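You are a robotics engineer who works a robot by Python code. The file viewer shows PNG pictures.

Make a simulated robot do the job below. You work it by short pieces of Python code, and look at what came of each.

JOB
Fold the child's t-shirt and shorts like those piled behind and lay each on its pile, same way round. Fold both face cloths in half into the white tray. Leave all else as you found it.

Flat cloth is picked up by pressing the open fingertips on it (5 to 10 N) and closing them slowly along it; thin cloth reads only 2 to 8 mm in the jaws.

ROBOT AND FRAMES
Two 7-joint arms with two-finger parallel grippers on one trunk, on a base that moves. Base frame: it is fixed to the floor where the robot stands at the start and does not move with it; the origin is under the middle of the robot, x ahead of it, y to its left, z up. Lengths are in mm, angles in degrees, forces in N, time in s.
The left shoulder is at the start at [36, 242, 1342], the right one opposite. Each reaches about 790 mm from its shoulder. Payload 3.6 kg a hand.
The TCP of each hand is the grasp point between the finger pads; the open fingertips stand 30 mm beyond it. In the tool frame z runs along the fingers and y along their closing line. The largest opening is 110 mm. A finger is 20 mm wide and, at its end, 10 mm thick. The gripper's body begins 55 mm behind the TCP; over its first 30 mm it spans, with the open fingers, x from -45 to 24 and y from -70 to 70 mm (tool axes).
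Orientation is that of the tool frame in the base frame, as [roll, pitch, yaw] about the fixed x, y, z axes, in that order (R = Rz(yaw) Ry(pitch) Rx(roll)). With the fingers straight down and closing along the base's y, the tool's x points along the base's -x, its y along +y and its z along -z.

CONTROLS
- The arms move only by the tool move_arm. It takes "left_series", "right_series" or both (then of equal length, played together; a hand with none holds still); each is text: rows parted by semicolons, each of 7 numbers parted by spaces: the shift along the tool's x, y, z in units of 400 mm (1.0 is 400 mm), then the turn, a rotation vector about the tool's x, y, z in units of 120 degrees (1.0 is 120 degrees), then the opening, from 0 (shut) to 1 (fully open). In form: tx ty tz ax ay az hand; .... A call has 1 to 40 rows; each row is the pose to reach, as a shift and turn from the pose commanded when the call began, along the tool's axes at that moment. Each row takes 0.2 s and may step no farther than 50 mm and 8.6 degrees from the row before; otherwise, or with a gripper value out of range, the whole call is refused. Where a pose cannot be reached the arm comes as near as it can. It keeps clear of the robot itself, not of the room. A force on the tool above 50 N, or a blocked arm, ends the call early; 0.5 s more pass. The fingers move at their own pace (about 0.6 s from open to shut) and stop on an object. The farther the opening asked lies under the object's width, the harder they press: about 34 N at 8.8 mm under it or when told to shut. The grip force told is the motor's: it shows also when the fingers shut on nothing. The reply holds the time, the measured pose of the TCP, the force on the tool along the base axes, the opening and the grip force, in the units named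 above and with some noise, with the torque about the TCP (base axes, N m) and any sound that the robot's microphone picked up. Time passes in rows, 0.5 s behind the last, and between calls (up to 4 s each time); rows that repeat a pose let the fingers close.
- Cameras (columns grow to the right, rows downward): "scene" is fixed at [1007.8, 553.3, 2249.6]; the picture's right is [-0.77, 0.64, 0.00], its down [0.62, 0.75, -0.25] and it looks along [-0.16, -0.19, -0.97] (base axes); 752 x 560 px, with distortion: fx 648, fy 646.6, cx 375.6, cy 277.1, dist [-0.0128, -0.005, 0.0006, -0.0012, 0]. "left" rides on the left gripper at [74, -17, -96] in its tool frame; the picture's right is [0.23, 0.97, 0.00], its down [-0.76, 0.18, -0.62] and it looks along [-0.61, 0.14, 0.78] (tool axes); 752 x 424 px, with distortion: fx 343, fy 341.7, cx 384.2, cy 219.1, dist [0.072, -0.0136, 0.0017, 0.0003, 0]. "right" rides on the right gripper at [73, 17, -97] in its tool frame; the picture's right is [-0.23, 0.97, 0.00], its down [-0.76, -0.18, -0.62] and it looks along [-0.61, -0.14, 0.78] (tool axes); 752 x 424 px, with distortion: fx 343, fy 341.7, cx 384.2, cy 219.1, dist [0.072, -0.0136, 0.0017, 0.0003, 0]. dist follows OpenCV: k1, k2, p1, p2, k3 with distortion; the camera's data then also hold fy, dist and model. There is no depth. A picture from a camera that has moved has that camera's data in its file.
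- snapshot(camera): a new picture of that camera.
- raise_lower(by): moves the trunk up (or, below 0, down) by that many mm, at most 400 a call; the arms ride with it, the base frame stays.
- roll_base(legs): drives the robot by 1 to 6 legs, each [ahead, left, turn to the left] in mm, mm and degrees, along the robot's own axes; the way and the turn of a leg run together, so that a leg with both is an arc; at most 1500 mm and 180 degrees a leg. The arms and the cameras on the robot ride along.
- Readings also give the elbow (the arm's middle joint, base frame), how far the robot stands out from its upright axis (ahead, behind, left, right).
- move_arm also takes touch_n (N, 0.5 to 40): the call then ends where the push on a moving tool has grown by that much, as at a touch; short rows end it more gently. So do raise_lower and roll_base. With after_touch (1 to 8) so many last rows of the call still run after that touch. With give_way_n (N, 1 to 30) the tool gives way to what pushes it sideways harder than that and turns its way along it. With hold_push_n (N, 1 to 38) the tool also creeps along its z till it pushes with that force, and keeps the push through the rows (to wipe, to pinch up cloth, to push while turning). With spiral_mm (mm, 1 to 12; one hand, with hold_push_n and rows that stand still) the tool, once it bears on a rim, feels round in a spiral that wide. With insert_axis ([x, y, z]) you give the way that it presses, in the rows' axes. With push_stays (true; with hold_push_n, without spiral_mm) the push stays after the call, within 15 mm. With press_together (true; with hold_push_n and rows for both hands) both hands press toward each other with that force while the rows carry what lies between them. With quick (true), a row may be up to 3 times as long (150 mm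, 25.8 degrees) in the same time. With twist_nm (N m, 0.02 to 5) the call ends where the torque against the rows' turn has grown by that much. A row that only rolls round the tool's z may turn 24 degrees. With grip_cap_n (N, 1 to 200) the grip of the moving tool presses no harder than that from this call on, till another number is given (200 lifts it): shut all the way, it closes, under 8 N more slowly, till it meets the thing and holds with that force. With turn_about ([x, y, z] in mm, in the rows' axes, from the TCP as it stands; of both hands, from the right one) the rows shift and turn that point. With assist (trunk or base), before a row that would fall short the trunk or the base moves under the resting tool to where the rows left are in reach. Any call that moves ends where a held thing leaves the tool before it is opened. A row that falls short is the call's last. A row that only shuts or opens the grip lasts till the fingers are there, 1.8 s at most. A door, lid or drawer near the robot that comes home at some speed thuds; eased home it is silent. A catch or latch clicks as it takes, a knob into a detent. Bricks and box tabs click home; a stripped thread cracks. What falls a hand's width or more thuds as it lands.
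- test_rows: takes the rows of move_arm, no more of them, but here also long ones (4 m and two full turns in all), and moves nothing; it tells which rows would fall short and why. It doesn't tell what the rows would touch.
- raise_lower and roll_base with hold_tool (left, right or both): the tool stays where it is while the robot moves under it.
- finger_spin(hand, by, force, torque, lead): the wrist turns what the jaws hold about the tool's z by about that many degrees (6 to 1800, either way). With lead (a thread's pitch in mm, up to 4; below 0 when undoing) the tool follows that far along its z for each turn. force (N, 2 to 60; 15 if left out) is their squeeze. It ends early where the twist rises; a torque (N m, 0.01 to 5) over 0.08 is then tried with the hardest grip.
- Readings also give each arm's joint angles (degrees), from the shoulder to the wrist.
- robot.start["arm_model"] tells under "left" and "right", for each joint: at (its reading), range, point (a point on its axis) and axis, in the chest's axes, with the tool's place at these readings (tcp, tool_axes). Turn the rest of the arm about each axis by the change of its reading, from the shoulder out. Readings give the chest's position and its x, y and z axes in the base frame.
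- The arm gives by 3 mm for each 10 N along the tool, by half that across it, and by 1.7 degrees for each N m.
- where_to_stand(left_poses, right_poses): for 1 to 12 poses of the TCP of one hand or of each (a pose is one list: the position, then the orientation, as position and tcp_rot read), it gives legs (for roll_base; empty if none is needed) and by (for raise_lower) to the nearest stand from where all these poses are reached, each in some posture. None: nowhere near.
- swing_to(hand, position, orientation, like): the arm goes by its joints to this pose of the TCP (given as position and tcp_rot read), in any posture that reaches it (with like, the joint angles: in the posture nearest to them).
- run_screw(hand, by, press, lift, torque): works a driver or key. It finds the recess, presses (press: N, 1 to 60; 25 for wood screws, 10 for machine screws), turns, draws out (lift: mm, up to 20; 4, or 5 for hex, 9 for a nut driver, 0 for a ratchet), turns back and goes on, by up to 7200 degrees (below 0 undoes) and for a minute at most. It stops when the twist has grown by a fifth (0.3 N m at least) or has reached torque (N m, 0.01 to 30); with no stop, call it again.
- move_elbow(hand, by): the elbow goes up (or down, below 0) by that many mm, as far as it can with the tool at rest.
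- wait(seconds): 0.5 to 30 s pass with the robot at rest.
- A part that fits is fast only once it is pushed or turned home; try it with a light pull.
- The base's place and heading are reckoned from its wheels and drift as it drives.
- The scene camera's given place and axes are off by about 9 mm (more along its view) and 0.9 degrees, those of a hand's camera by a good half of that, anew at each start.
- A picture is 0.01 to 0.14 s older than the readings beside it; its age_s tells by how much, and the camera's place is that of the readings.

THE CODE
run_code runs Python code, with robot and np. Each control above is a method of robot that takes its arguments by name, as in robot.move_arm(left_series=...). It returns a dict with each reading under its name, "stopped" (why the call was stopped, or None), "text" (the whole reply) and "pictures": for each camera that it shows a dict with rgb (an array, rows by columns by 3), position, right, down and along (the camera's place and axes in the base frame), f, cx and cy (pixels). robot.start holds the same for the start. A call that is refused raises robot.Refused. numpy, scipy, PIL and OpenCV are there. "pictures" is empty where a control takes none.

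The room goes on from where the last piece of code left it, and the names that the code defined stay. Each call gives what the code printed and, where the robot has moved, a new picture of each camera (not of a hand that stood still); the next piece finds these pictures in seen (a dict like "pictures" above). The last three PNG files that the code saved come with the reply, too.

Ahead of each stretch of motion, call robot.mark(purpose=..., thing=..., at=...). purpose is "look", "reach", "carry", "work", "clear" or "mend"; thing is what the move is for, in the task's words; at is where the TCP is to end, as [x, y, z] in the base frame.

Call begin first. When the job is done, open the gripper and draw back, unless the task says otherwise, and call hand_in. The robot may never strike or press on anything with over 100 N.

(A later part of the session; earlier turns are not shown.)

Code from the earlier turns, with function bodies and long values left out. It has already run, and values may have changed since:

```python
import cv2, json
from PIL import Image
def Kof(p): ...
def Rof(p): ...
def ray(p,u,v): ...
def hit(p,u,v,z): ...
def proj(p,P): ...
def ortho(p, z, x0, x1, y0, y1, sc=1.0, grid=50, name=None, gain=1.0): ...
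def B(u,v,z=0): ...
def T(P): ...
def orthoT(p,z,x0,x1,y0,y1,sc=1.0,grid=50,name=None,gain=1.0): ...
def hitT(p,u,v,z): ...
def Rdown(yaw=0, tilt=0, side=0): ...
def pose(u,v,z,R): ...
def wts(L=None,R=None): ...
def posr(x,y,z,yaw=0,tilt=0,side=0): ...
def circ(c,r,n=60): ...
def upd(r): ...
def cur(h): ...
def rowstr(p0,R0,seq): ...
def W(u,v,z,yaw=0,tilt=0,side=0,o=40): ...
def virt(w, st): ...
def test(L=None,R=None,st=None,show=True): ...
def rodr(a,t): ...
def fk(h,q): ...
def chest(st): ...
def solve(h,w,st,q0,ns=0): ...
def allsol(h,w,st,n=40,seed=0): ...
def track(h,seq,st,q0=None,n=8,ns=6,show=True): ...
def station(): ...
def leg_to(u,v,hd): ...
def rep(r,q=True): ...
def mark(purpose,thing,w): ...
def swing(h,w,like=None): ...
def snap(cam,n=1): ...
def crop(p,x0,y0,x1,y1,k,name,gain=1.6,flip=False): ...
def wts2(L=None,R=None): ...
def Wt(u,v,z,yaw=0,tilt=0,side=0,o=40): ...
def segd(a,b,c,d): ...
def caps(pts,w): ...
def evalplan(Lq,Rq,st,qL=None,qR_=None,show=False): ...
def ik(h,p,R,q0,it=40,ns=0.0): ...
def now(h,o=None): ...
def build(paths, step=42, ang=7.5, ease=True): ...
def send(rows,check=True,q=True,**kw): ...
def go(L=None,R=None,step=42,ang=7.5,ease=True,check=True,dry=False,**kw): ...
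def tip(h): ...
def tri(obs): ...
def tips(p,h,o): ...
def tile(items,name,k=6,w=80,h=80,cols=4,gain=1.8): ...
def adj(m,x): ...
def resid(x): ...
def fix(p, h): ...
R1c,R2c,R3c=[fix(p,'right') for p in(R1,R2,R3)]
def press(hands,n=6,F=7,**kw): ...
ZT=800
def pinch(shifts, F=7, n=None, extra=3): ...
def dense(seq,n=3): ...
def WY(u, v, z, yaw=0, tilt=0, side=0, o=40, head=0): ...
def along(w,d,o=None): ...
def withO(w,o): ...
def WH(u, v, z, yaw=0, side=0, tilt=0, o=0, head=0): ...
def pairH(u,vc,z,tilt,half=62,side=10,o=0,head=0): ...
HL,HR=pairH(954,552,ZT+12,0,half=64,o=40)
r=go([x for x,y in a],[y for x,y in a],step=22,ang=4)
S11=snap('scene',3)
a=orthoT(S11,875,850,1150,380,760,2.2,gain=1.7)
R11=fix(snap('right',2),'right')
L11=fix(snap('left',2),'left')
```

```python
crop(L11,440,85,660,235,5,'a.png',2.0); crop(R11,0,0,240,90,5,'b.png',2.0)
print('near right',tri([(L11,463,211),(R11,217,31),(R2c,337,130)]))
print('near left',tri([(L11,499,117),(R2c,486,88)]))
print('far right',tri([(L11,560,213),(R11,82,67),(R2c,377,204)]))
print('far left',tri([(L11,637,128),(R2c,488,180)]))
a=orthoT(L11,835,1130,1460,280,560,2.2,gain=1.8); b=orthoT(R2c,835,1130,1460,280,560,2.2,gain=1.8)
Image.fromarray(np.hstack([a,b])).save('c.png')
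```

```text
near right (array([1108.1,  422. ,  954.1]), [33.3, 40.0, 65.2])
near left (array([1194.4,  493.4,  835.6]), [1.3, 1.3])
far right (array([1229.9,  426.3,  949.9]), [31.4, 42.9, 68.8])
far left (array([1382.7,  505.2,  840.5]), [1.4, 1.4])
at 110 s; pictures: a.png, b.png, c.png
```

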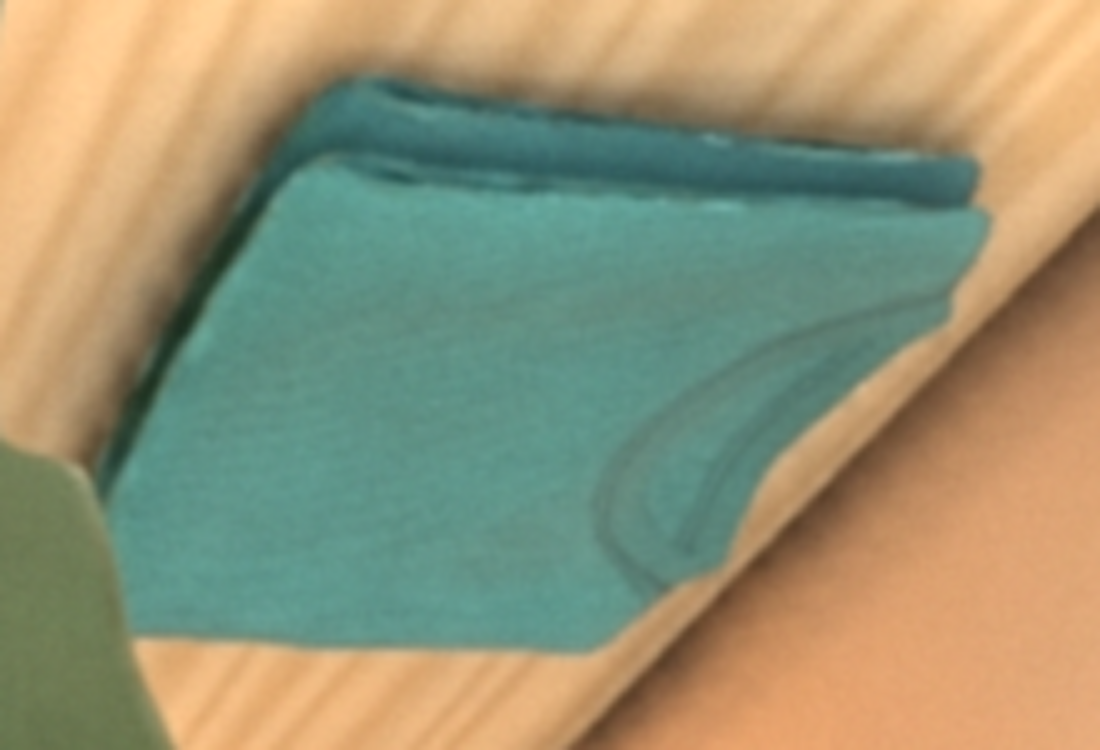

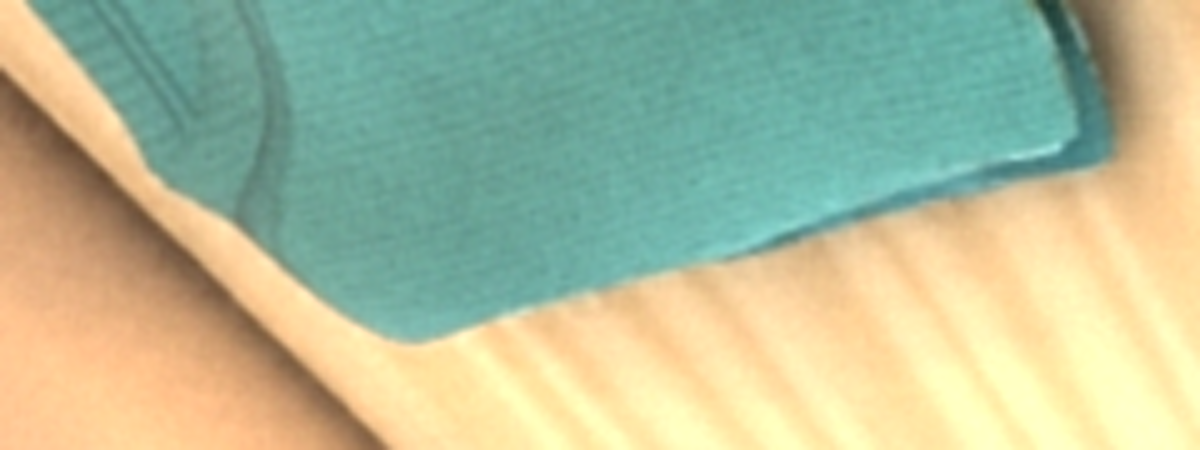

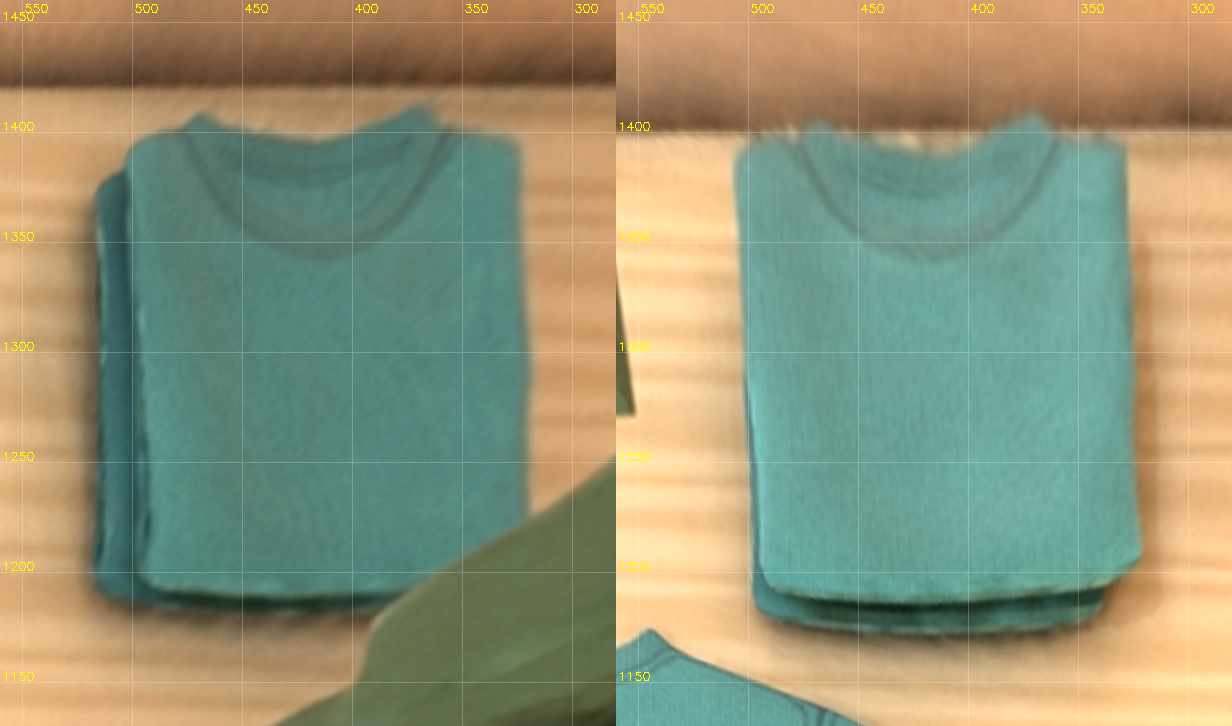

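```python
mark('carry',"folded t-shirt",pairH(1325,412,1065,60,half=63)[0])
r=rep(robot.roll_base(legs=[leg_to(610,412,0)]),False)
a=[pairH(1180,420,1088,35,half=63),pairH(1325,413,1065,60,half=63,head=1)]
r=go([x for x,y in a],[y for x,y in a],step=24,ang=4)
```

```text
stopped: None | t 111.9 | station [ 613.6  412.6    0.  1175.7]
  left [1054.3  511.9 1110.2] zax [ 0.17 -0.17 -0.97] F [0.0, -0.2, -0.2] open 7.3 grip 5.8 
  right [1054.2  373.9 1110.3] zax [ 0.17  0.18 -0.97] F [-0.5, 0.1, 0.0] open 3.1 grip 33.9 
rows 13
stopped: None | t 115.6 | station [ 613.4  412.8    0.  1175.2]
  left [1297.8  481.9 1079.7] zax [ 0.86 -0.16 -0.49] F [-0.1, 0.1, 0.0] open 4.4 grip 34.0 q [ 71.  14. -48.  90.  43. -88. -18.] elbow [ 970.  712. 1044.]
  right [1300.1  345.3 1080. ] zax [ 0.85  0.19 -0.49] F [-0.3, 0.1, -0.1] open 3.0 grip 33.8 q [ 76.  19. -56.  89.  47. -82. -16.] elbow [ 976.   93. 1070.]
  >> left joints allow a turn about the tool's z of [210.0, -230.0]
  >> right joints allow a turn about the tool's z of [240.0, -210.0]
at 116 s; pictures: scene, right, left
```

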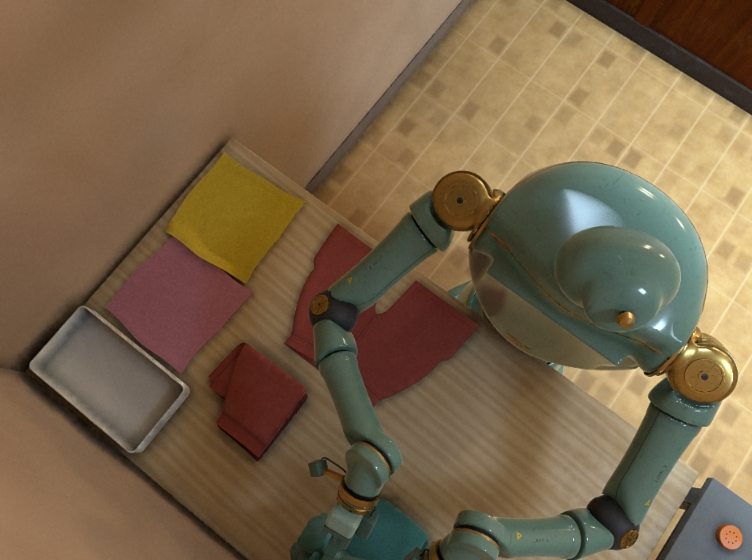

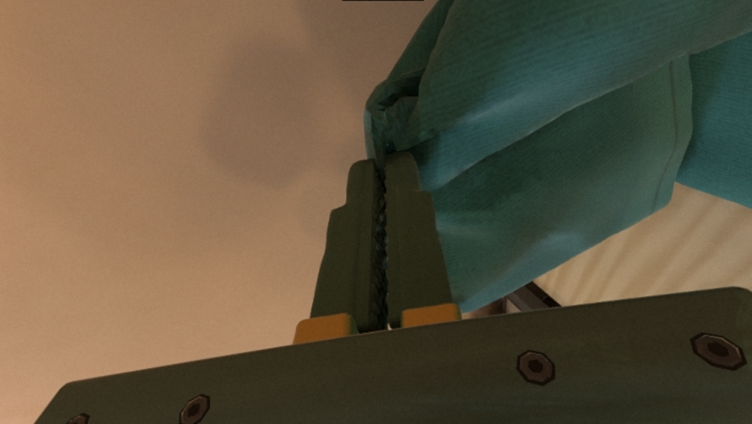

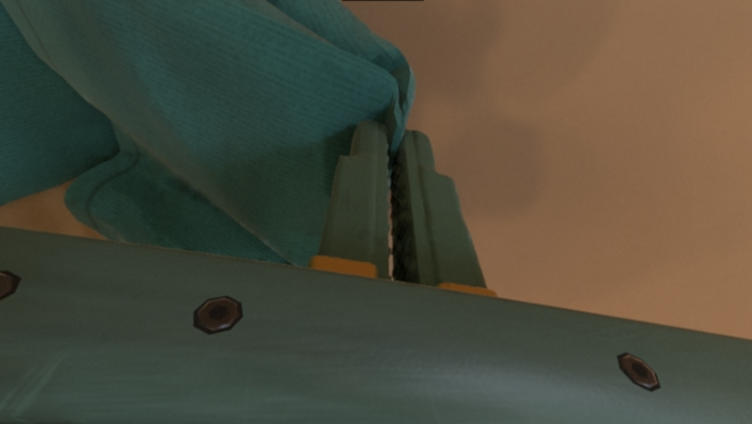

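```python
R12=fix(snap('right',2),'right'); L12=fix(snap('left',2),'left')
def hitv(p,u,v,vv):
    o=T(p['position']); d=T(ray(p,u,v)); return np.round(o+d*(vv-o[1])/d[1])
for vv in (480,500,520): print('hem left corner',hitv(R12,671,203,vv))
for vv in (430,400): print('hem mid',hitv(R12,692,120,vv),hitv(R12,690,55,vv))
for vv in (330,310,290): print('hem right corner',hitv(L12,66,195,vv))
print(tri([(R12,690,55),(L12,118,150)]))
crop(R12,350,0,752,320,3,'a.png',2.0); crop(L12,0,0,420,280,3,'b.png',2.0)
orthoT(snap('scene',2),870,1130,1460,200,560,2.2,gain=1.8,name='c.png');
```

```text
hem left corner [1285.  480.  883.]
hem left corner [1291.  500.  863.]
hem left corner [1296.  520.  843.]
hem mid [1304.  430.  865.] [1346.  430.  799.]
hem mid [1291.  400.  906.] [1325.  400.  852.]
hem right corner [1285.  330.  854.]
hem right corner [1291.  310.  832.]
hem right corner [1296.  290.  809.]
(array([1310.9,  378.5,  890.1]), [0.2, 0.2])
at 118 s; pictures: a.png, b.png, c.png
```

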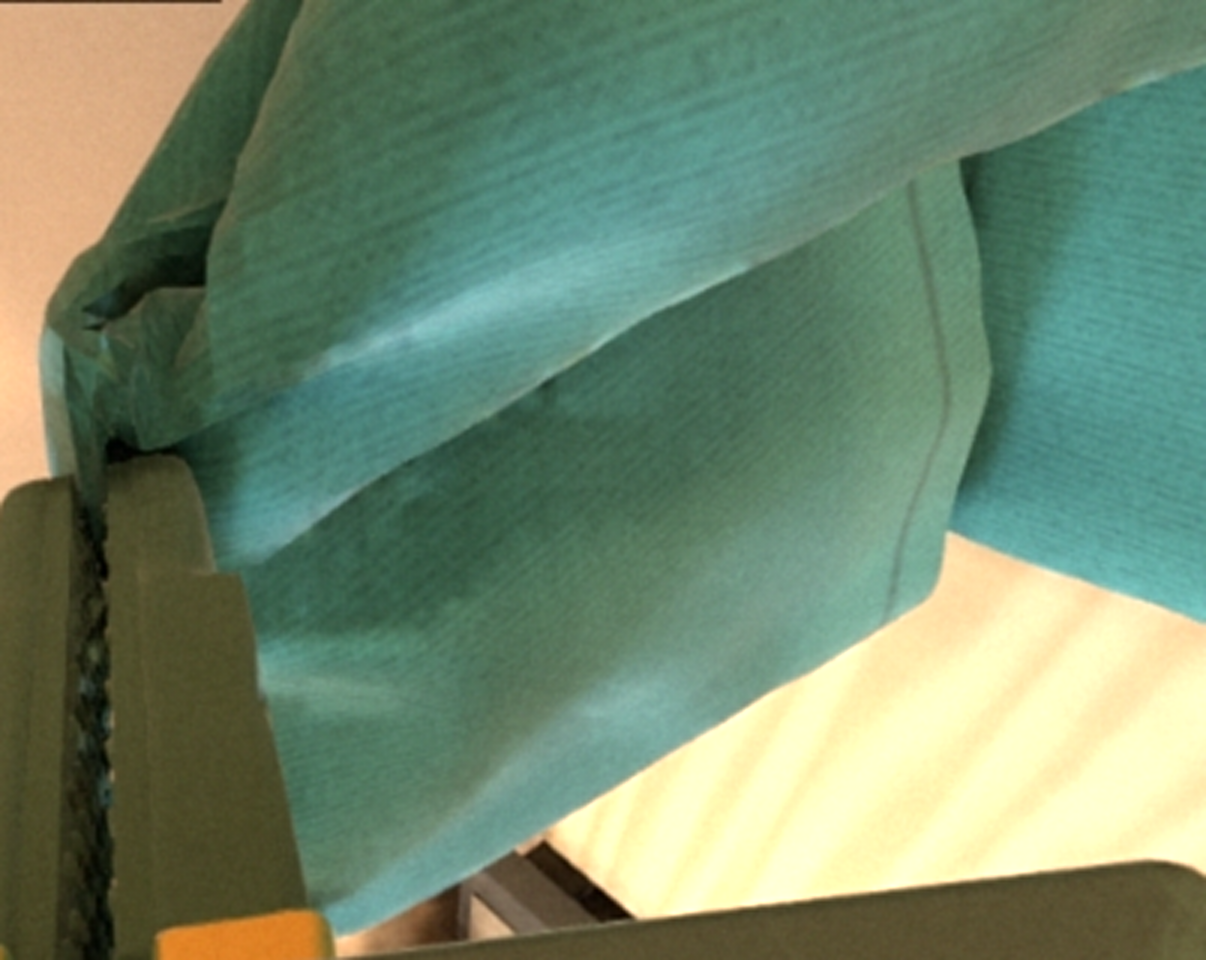

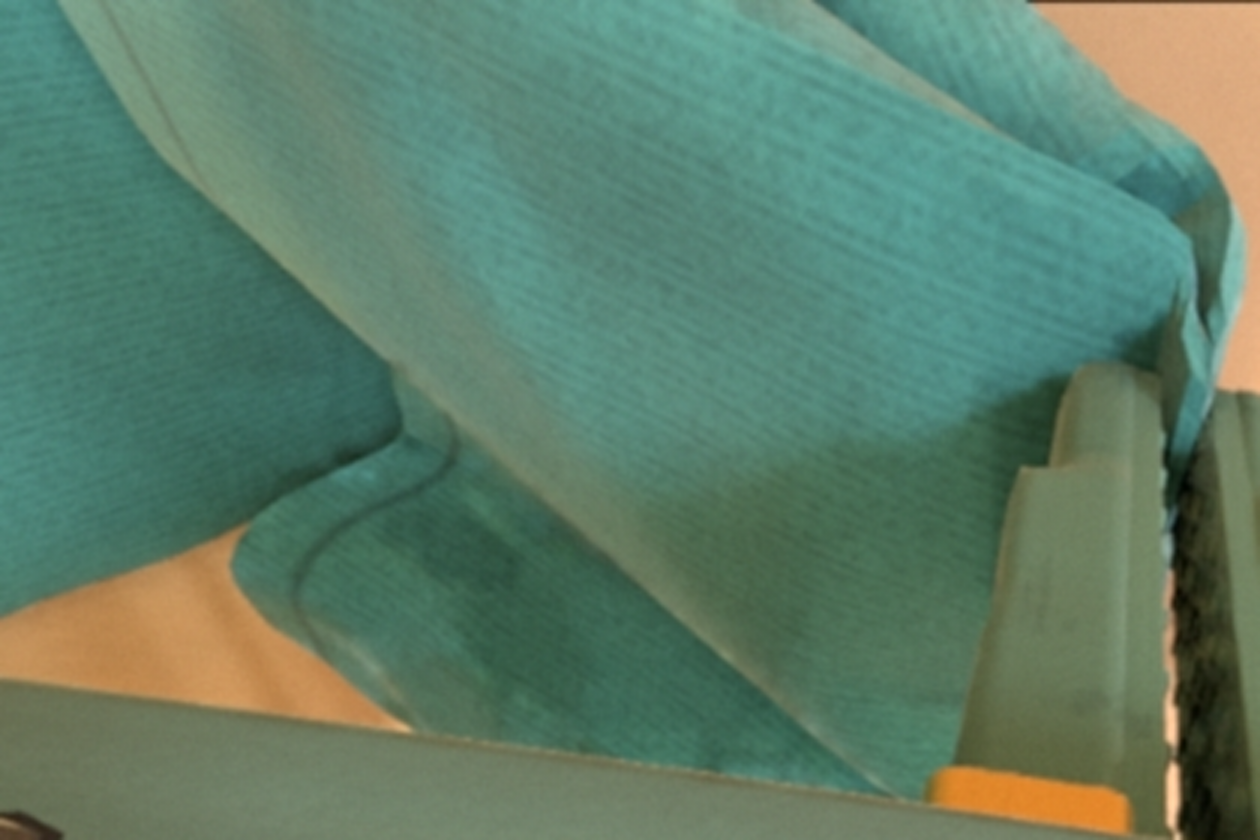

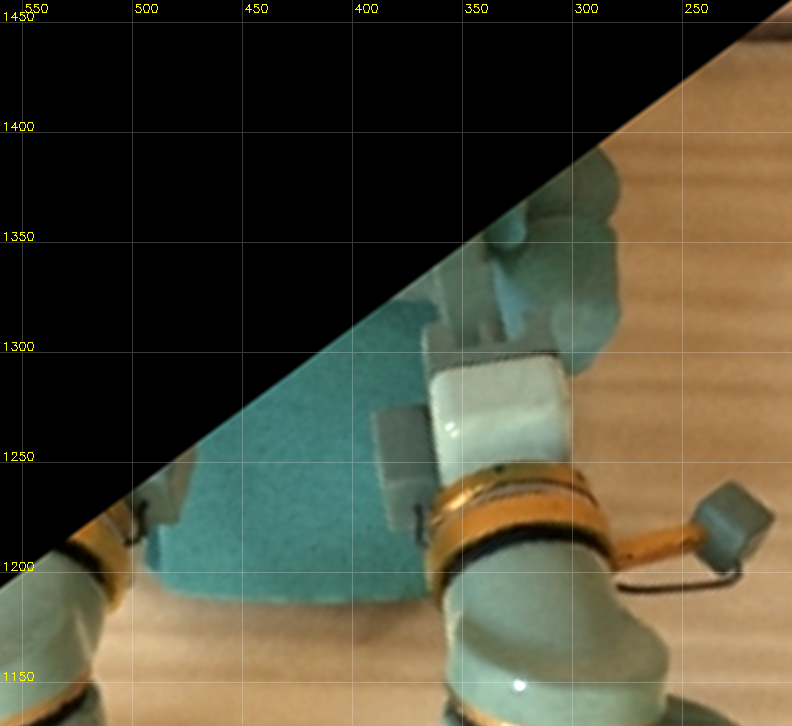

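```python
vc=419
a=[pairH(1390,vc,1068,66,half=63,head=1),pairH(1410,vc,1054,68,half=63,head=1),pairH(1398,vc,1038,68,half=63,head=1),pairH(1345,vc,1033,67,half=63,head=1),pairH(1280,vc,1008,65,half=63,head=1),pairH(1232,vc-1,962,65,half=63,head=1)]
mark('carry',"folded t-shirt",pairH(1204,vc,862,65,half=63)[0])
r=go([x for x,y in a],[y for x,y in a],step=18,ang=4)
orthoT(snap('scene',2),870,1130,1460,200,560,2.2,gain=1.8,name='c.png');
```

```text
rows 18
stopped: None | t 122.6 | station [ 613.4  412.8    0.  1175.7]
  left [1203.8  485.3  975. ] zax [ 0.9  -0.16 -0.42] F [-0.2, 0.1, -0.3] open 4.3 grip 34.0 q [ 49.  22. -53. 111.  22. -85.  -9.] elbow [895. 750. 956.]
  right [1206.2  349.2  974.8] zax [ 0.89  0.19 -0.41] F [-0.3, 0.0, 0.3] open 2.9 grip 33.9 q [ 55.  25. -60. 110.  24. -82.  -4.] elbow [912.  63. 979.]
  >> left joints allow a turn about the tool's z of [240.0, -110.0]
  >> right joints allow a turn about the tool's z of [130.0, -240.0]
at 123 s; pictures: scene, right, left, c.png
```

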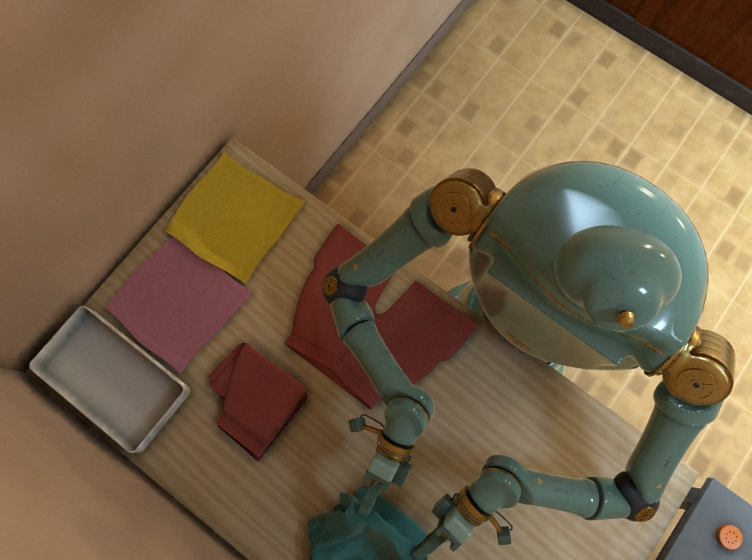

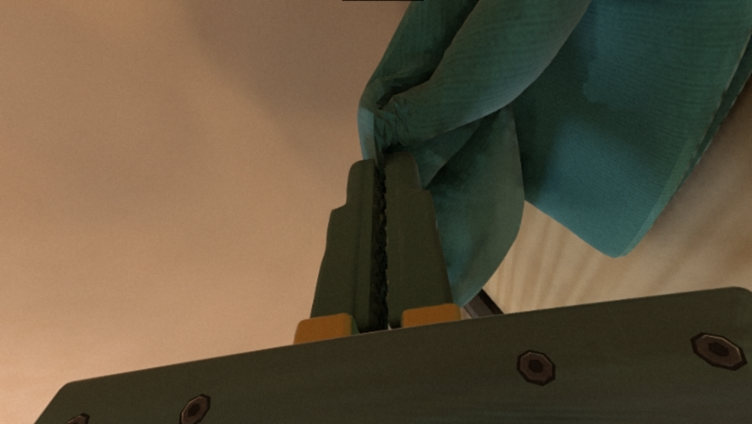

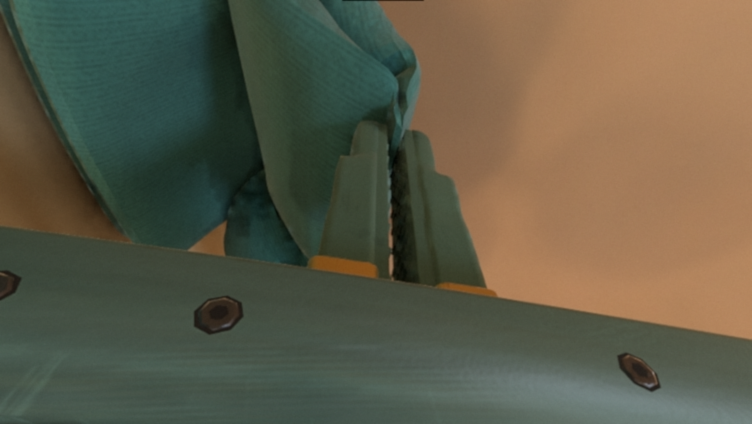

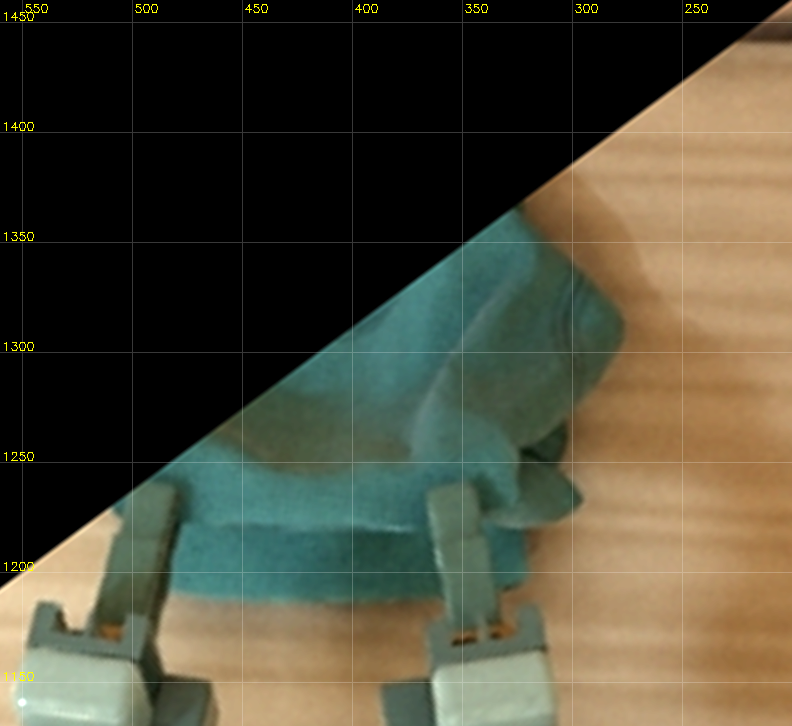

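```python
R13=fix(snap('right',2),'right'); L13=fix(snap('left',2),'left')
print('R',[np.round(hitT(R13,u,v,835)) for u,v in [(525,200),(615,257),(513,108),(590,0)]])
print('L',[np.round(hitT(L13,u,v,835)) for u,v in [(226,222),(262,168),(230,0),(135,243)]])
crop(R13,330,0,752,320,3,'a.png',2.2); crop(L13,0,0,440,280,3,'b.png',2.2)
```

```text
R [array([1281.,  502.,  835.]), array([1200.,  490.,  835.]), array([1303.,  420.,  835.]), array([1260.,  343.,  835.])]
L [array([1264.,  317.,  835.]), array([1308.,  347.,  835.]), array([1291.,  478.,  835.]), array([1198.,  358.,  835.])]
at 123 s; pictures: a.png, b.png
```

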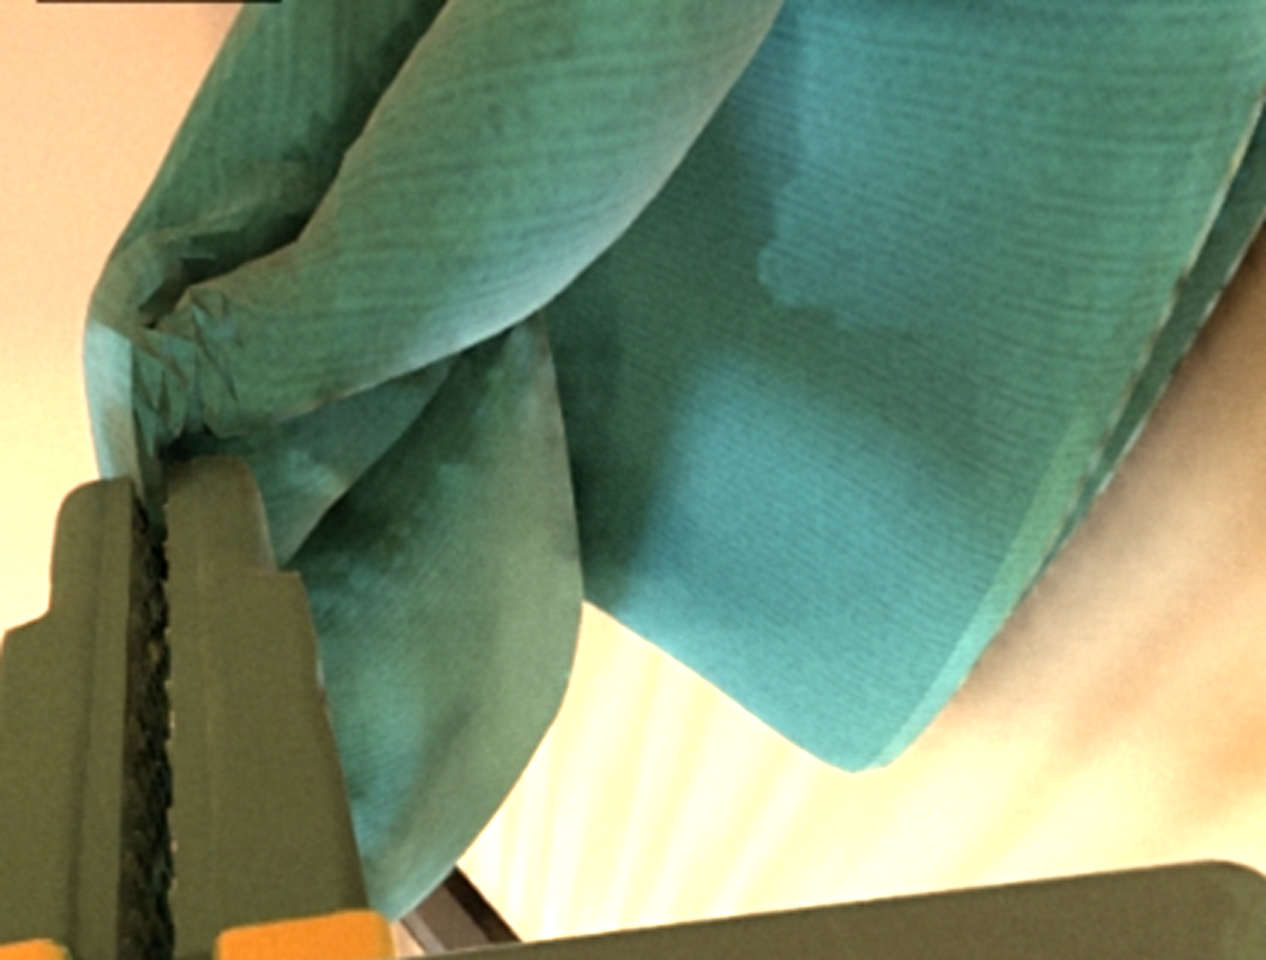

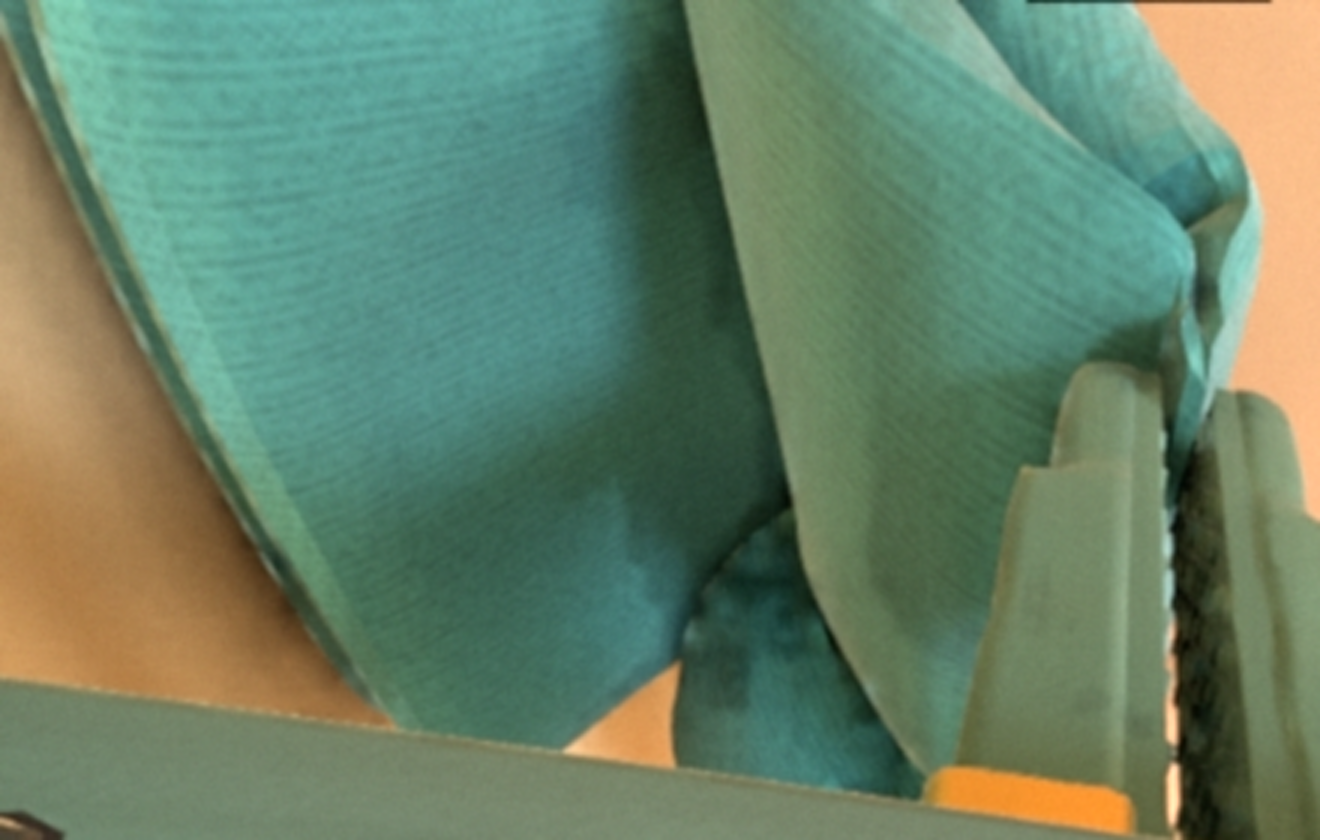

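```python
a=[pairH(1195,418,915,66,half=63,head=1),pairH(1172,418,880,68,half=63,head=1),pairH(1165,418,860,70,half=63,head=1)]
r=go([x for x,y in a],[y for x,y in a],step=16,ang=4)
orthoT(snap('scene',2),850,1100,1460,200,560,2.2,gain=1.8,name='c.png');
```

```text
rows 8
stopped: None | t 124.7 | station [ 613.4  412.8    0.  1175.7]
  left [1135.7  485.9  870.6] zax [ 0.93 -0.16 -0.34] F [-0.1, 0.1, 0.1] open 4.3 grip 33.5 q [ 33.  26. -61. 112.  -7. -72.   1.] elbow [822. 770. 913.]
  right [1138.   348.4  870.7] zax [ 0.92  0.19 -0.34] F [0.0, -0.3, 0.1] open 2.9 grip 34.0 q [ 40.  28. -69. 111.  -5. -74.   7.] elbow [848.  47. 932.]
  >> left joints allow a turn about the tool's z of [260.0, -130.0]
  >> right joints allow a turn about the tool's z of [140.0, -250.0]
at 125 s; pictures: scene, right, left, c.png
```

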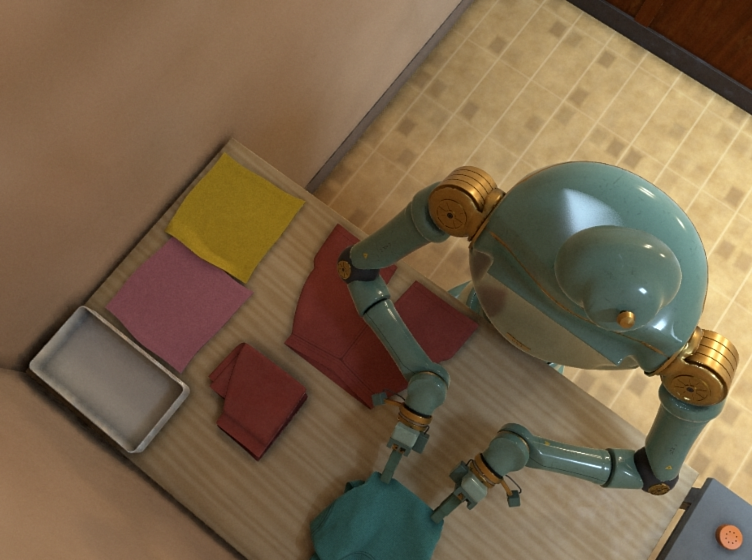

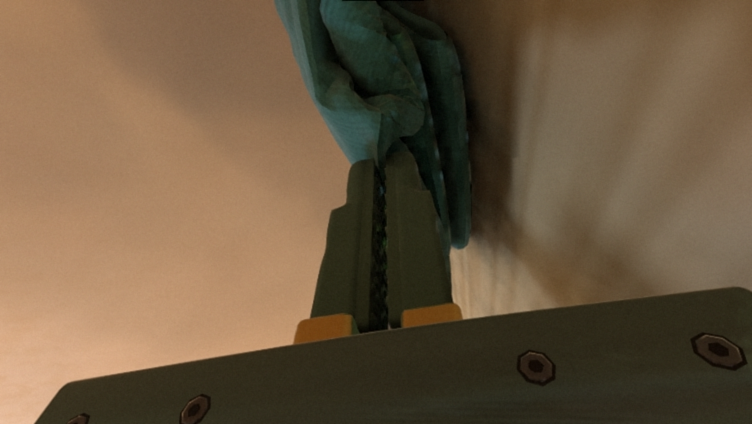

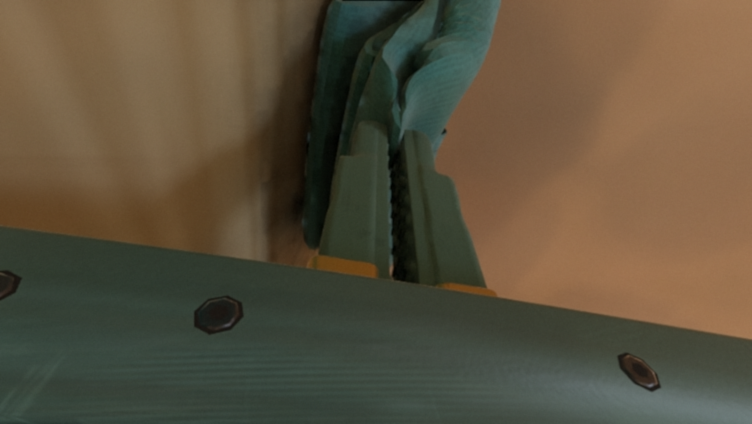

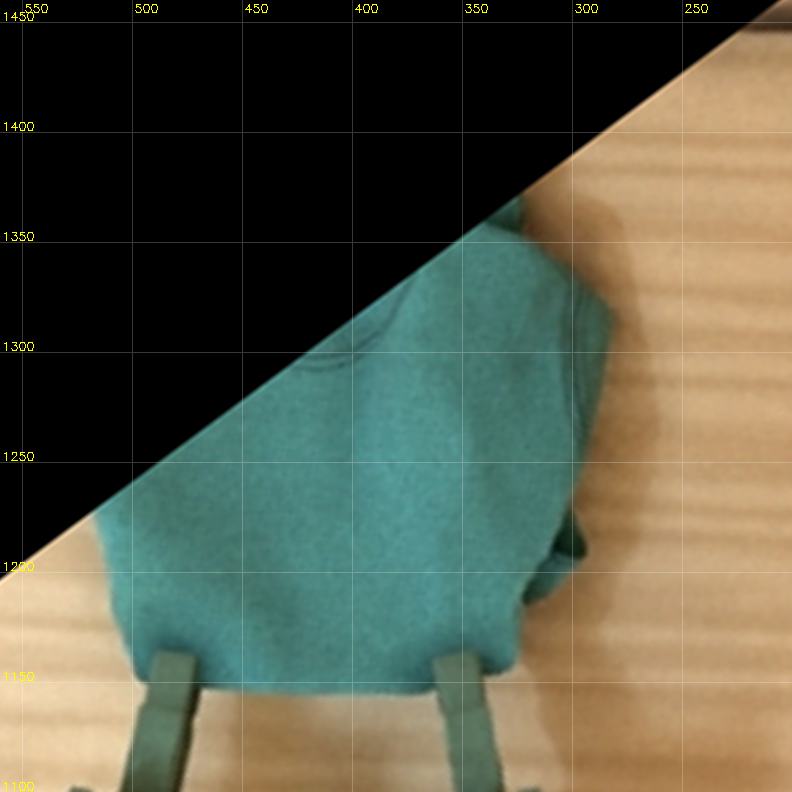

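```python
mark('mend',"folded t-shirt, short of its place on the pile",pairH(1212,416,856,70,half=63)[0])
a=[pairH(1188,417,856,70,half=63,head=1),pairH(1213,416,856,70,half=63,head=1)]
r=go([x for x,y in a],[y for x,y in a],step=10,ang=4)
orthoT(snap('scene',2),850,1100,1460,200,560,2.2,gain=1.8,name='c.png');
```

```text
rows 5
stopped: None | t 126.9 | station [ 613.4  412.8    0.  1175.6]
  left [1184.8  482.7  865.1] zax [ 0.93 -0.16 -0.33] F [-1.1, 0.3, 0.5] open 4.2 grip 34.0 q [ 40.  24. -62. 102.  -6. -66.   1.] elbow [854. 757. 925.]
  right [1186.8  347.8  866.3] zax [ 0.92  0.19 -0.33] F [-0.6, -0.4, 0.3] open 2.9 grip 34.0 q [ 45.  26. -69. 101.  -4. -66.   6.] elbow [871.  57. 944.]
  >> left joints allow a turn about the tool's z of [250.0, -120.0]
  >> right joints allow a turn about the tool's z of [140.0, -250.0]
at 127 s; pictures: scene, right, left, c.png
```

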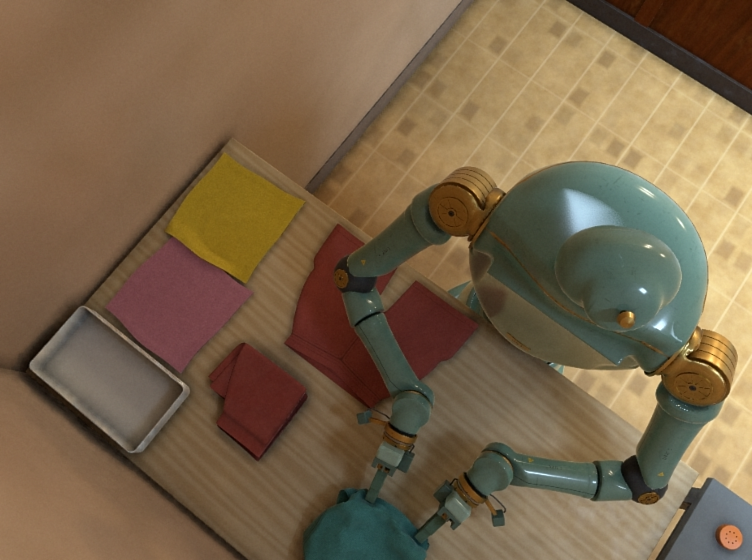

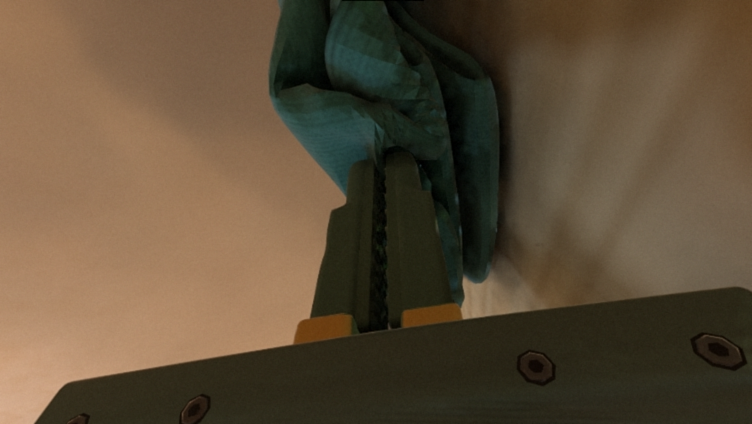

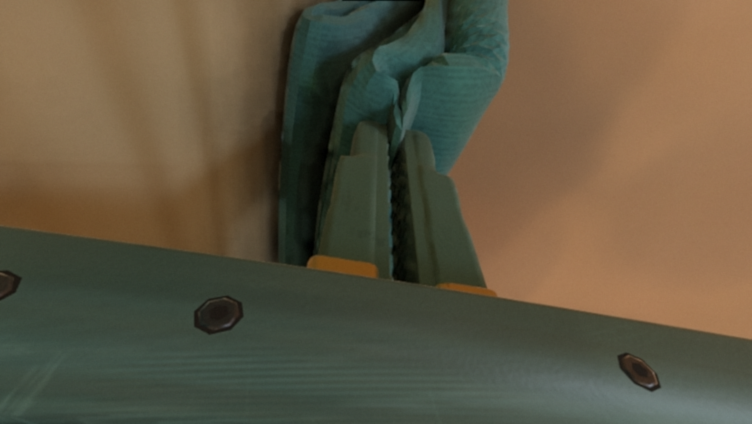

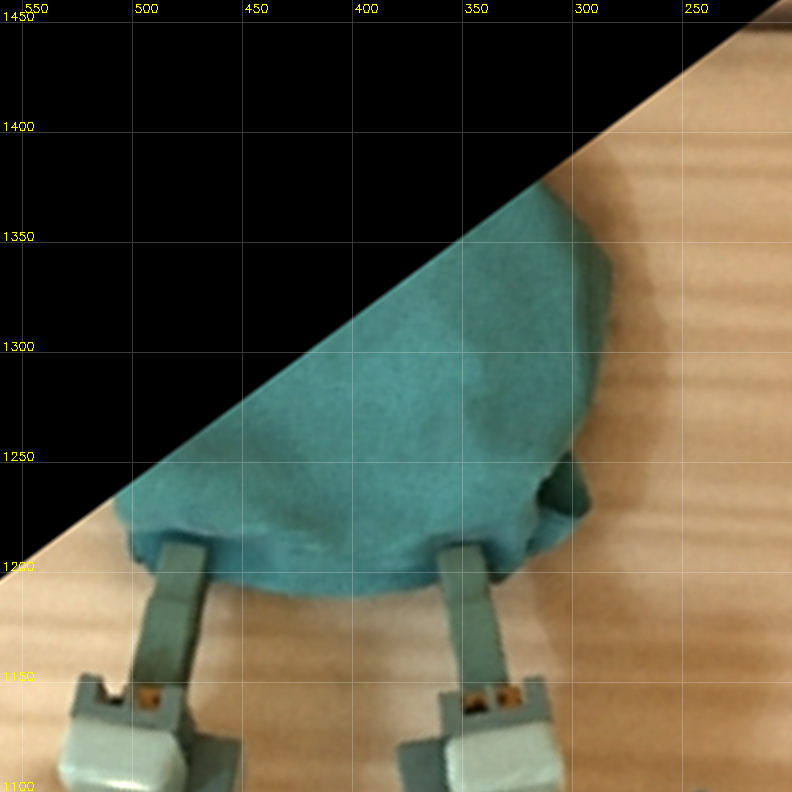

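```python
mark('mend',"folded t-shirt, too wide at the collar end",WY(1290,470,ZT+160,tilt=40))
a=[pairH(1198,416,856,70,half=63,head=1),pairH(1186,416,854,70,half=63,head=1),pairH(1186,416,856,70,half=63,head=1,o=12),pairH(1184,416,858,70,half=63,head=1,o=22),pairH(1168,416,862,70,half=63,head=1,o=22),pairH(1145,416,872,68,half=63,head=1,o=22)]
r=send({'left':[x for x,y in a],'right':[y for x,y in a]},q=False)
Lw=[WY(1150,510,ZT+130,-45,tilt=50,side=-10,o=30),WY(1235,500,ZT+175,0,tilt=32,side=-8,o=30)]
Rw=[WY(1150,325,ZT+130,45,tilt=50,side=10,o=30),WY(1235,325,ZT+175,0,tilt=32,side=8,o=30)]
r=go(Lw,Rw)
R14=fix(snap('right',2),'right'); L14=fix(snap('left',2),'left')
a=orthoT(L14,865,1130,1460,240,580,1.5,gain=1.8); b=orthoT(R14,865,1130,1460,240,580,1.5,gain=1.8); c=orthoT(snap('scene',2),865,1130,1460,240,580,1.5,gain=1.8)
Image.fromarray(np.hstack([a,b,c])).save('a.png')
```

```text
stopped: None | t 128.6 | station [ 613.4  412.8    0.  1176.1]
  left [1116.1  484.2  883.2] zax [ 0.91 -0.16 -0.37] F [-0.1, 0.5, -0.8] open 22.4 grip 0.1 
  right [1118.7  346.9  882.6] zax [ 0.91  0.19 -0.37] F [-0.4, -0.6, 0.4] open 21.8 grip 0.0 
  >> left joints allow a turn about the tool's z of [260.0, -120.0]
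  >> right joints allow a turn about the tool's z of [140.0, -260.0]
rows 15
stopped: None | t 132.3 | station [ 613.4  412.8    0.  1176.1]
  left [1219.6  503.7 1000.8] zax [ 0.53 -0.12 -0.84] F [-0.4, 0.0, -0.1] open 28.3 grip 0.1 q [  50.  -14.  -10.   96.   44. -134.   64.] elbow [910. 573. 965.]
  right [1218.8  321.1  999.8] zax [ 0.53  0.12 -0.84] F [-0.7, -0.2, 0.3] open 30.9 grip 0.2 q [  51.  -10.  -13.   96.   48. -134.   68.] elbow [915. 234. 963.]
  >> left joints allow a turn about the tool's z of [260.0, -30.0]
  >> right joints allow a turn about the tool's z of [50.0, -270.0]
at 132 s; pictures: scene, right, left, a.png
```

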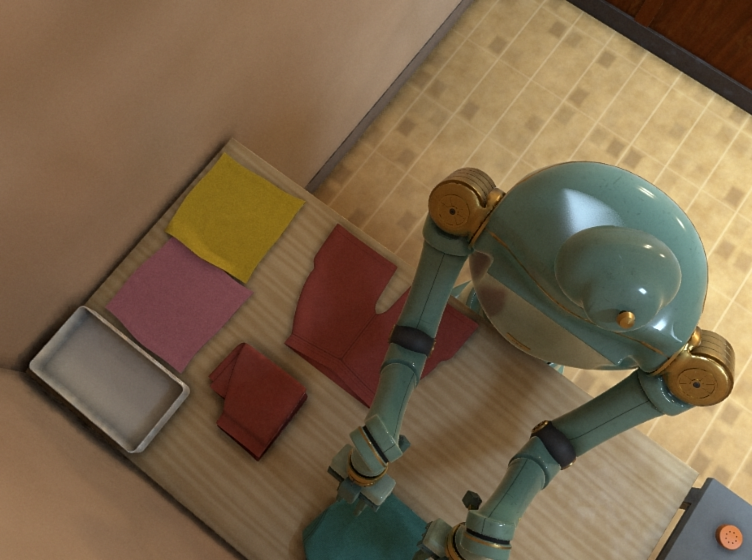

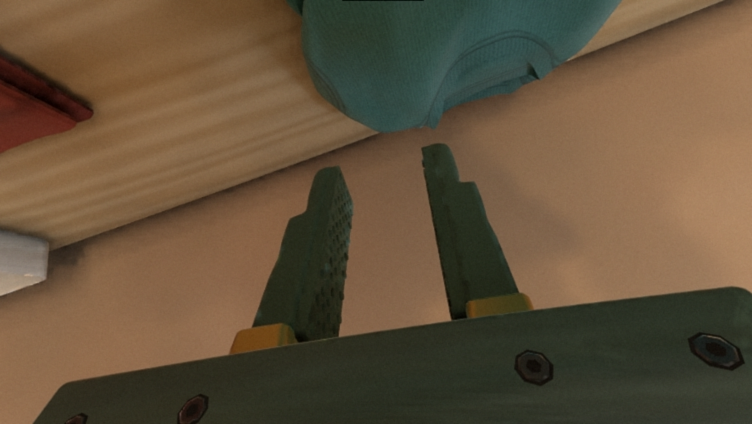

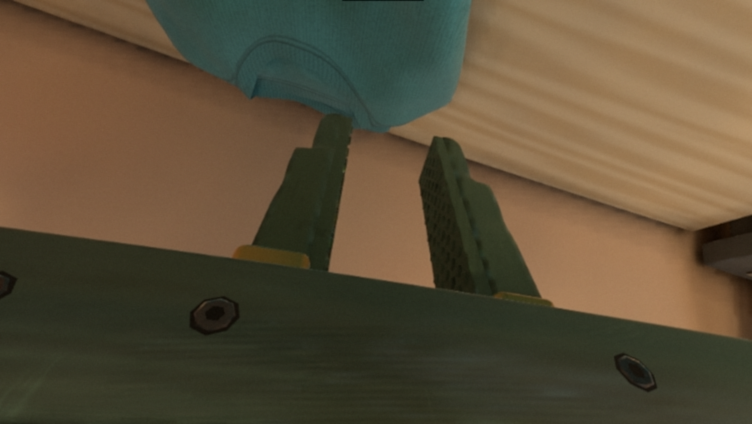

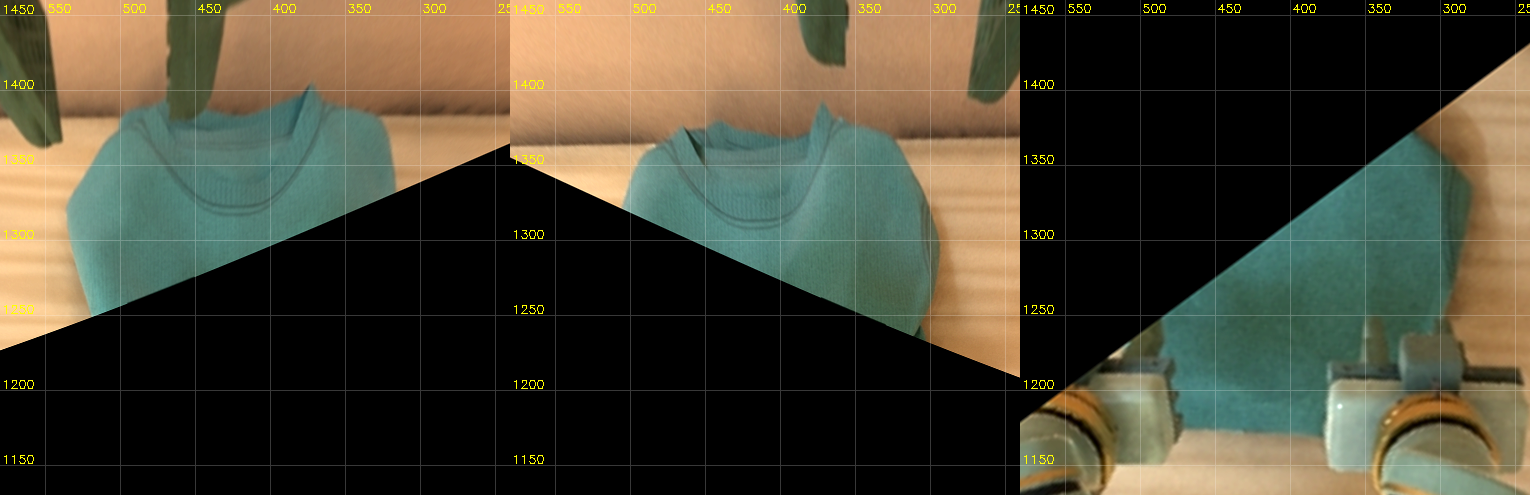

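```python
crop(R14,280,0,640,150,4,'a.png',2.0); crop(L14,130,0,490,150,4,'b.png',2.0)
# dense height by plane sweep between the two hand cameras
def sweep(pa,pb,u0,u1,v0,v1,zs,sc=1.0,win=15):
    best=None
    for z in zs:
        A=[cv2.cvtColor(orthoT(p,z,u0,u1,v0,v1,sc,grid=0),cv2.COLOR_RGB2GRAY).astype(np.float32) for p in(pa,pb)]
        A=[cv2.GaussianBlur(a,(0,0),1)-cv2.GaussianBlur(a,(0,0),4) for a in A]
        f=lambda x:cv2.blur(x,(win,win)); c=f(A[0]*A[1])/np.sqrt(f(A[0]**2)*f(A[1]**2)+1e-3)
        if best is None: best=c.copy(); Z=np.full(c.shape,z)
        m=c>best; best[m]=c[m]; Z[m]=z
    return Z,best
print('neck R',tri([(R14,433,126),(L14,252,97)]))
```

```text
neck R (array([1404.9,  373.4,  857.7]), [3.4, 3.4])
at 132 s; pictures: a.png, b.png
```

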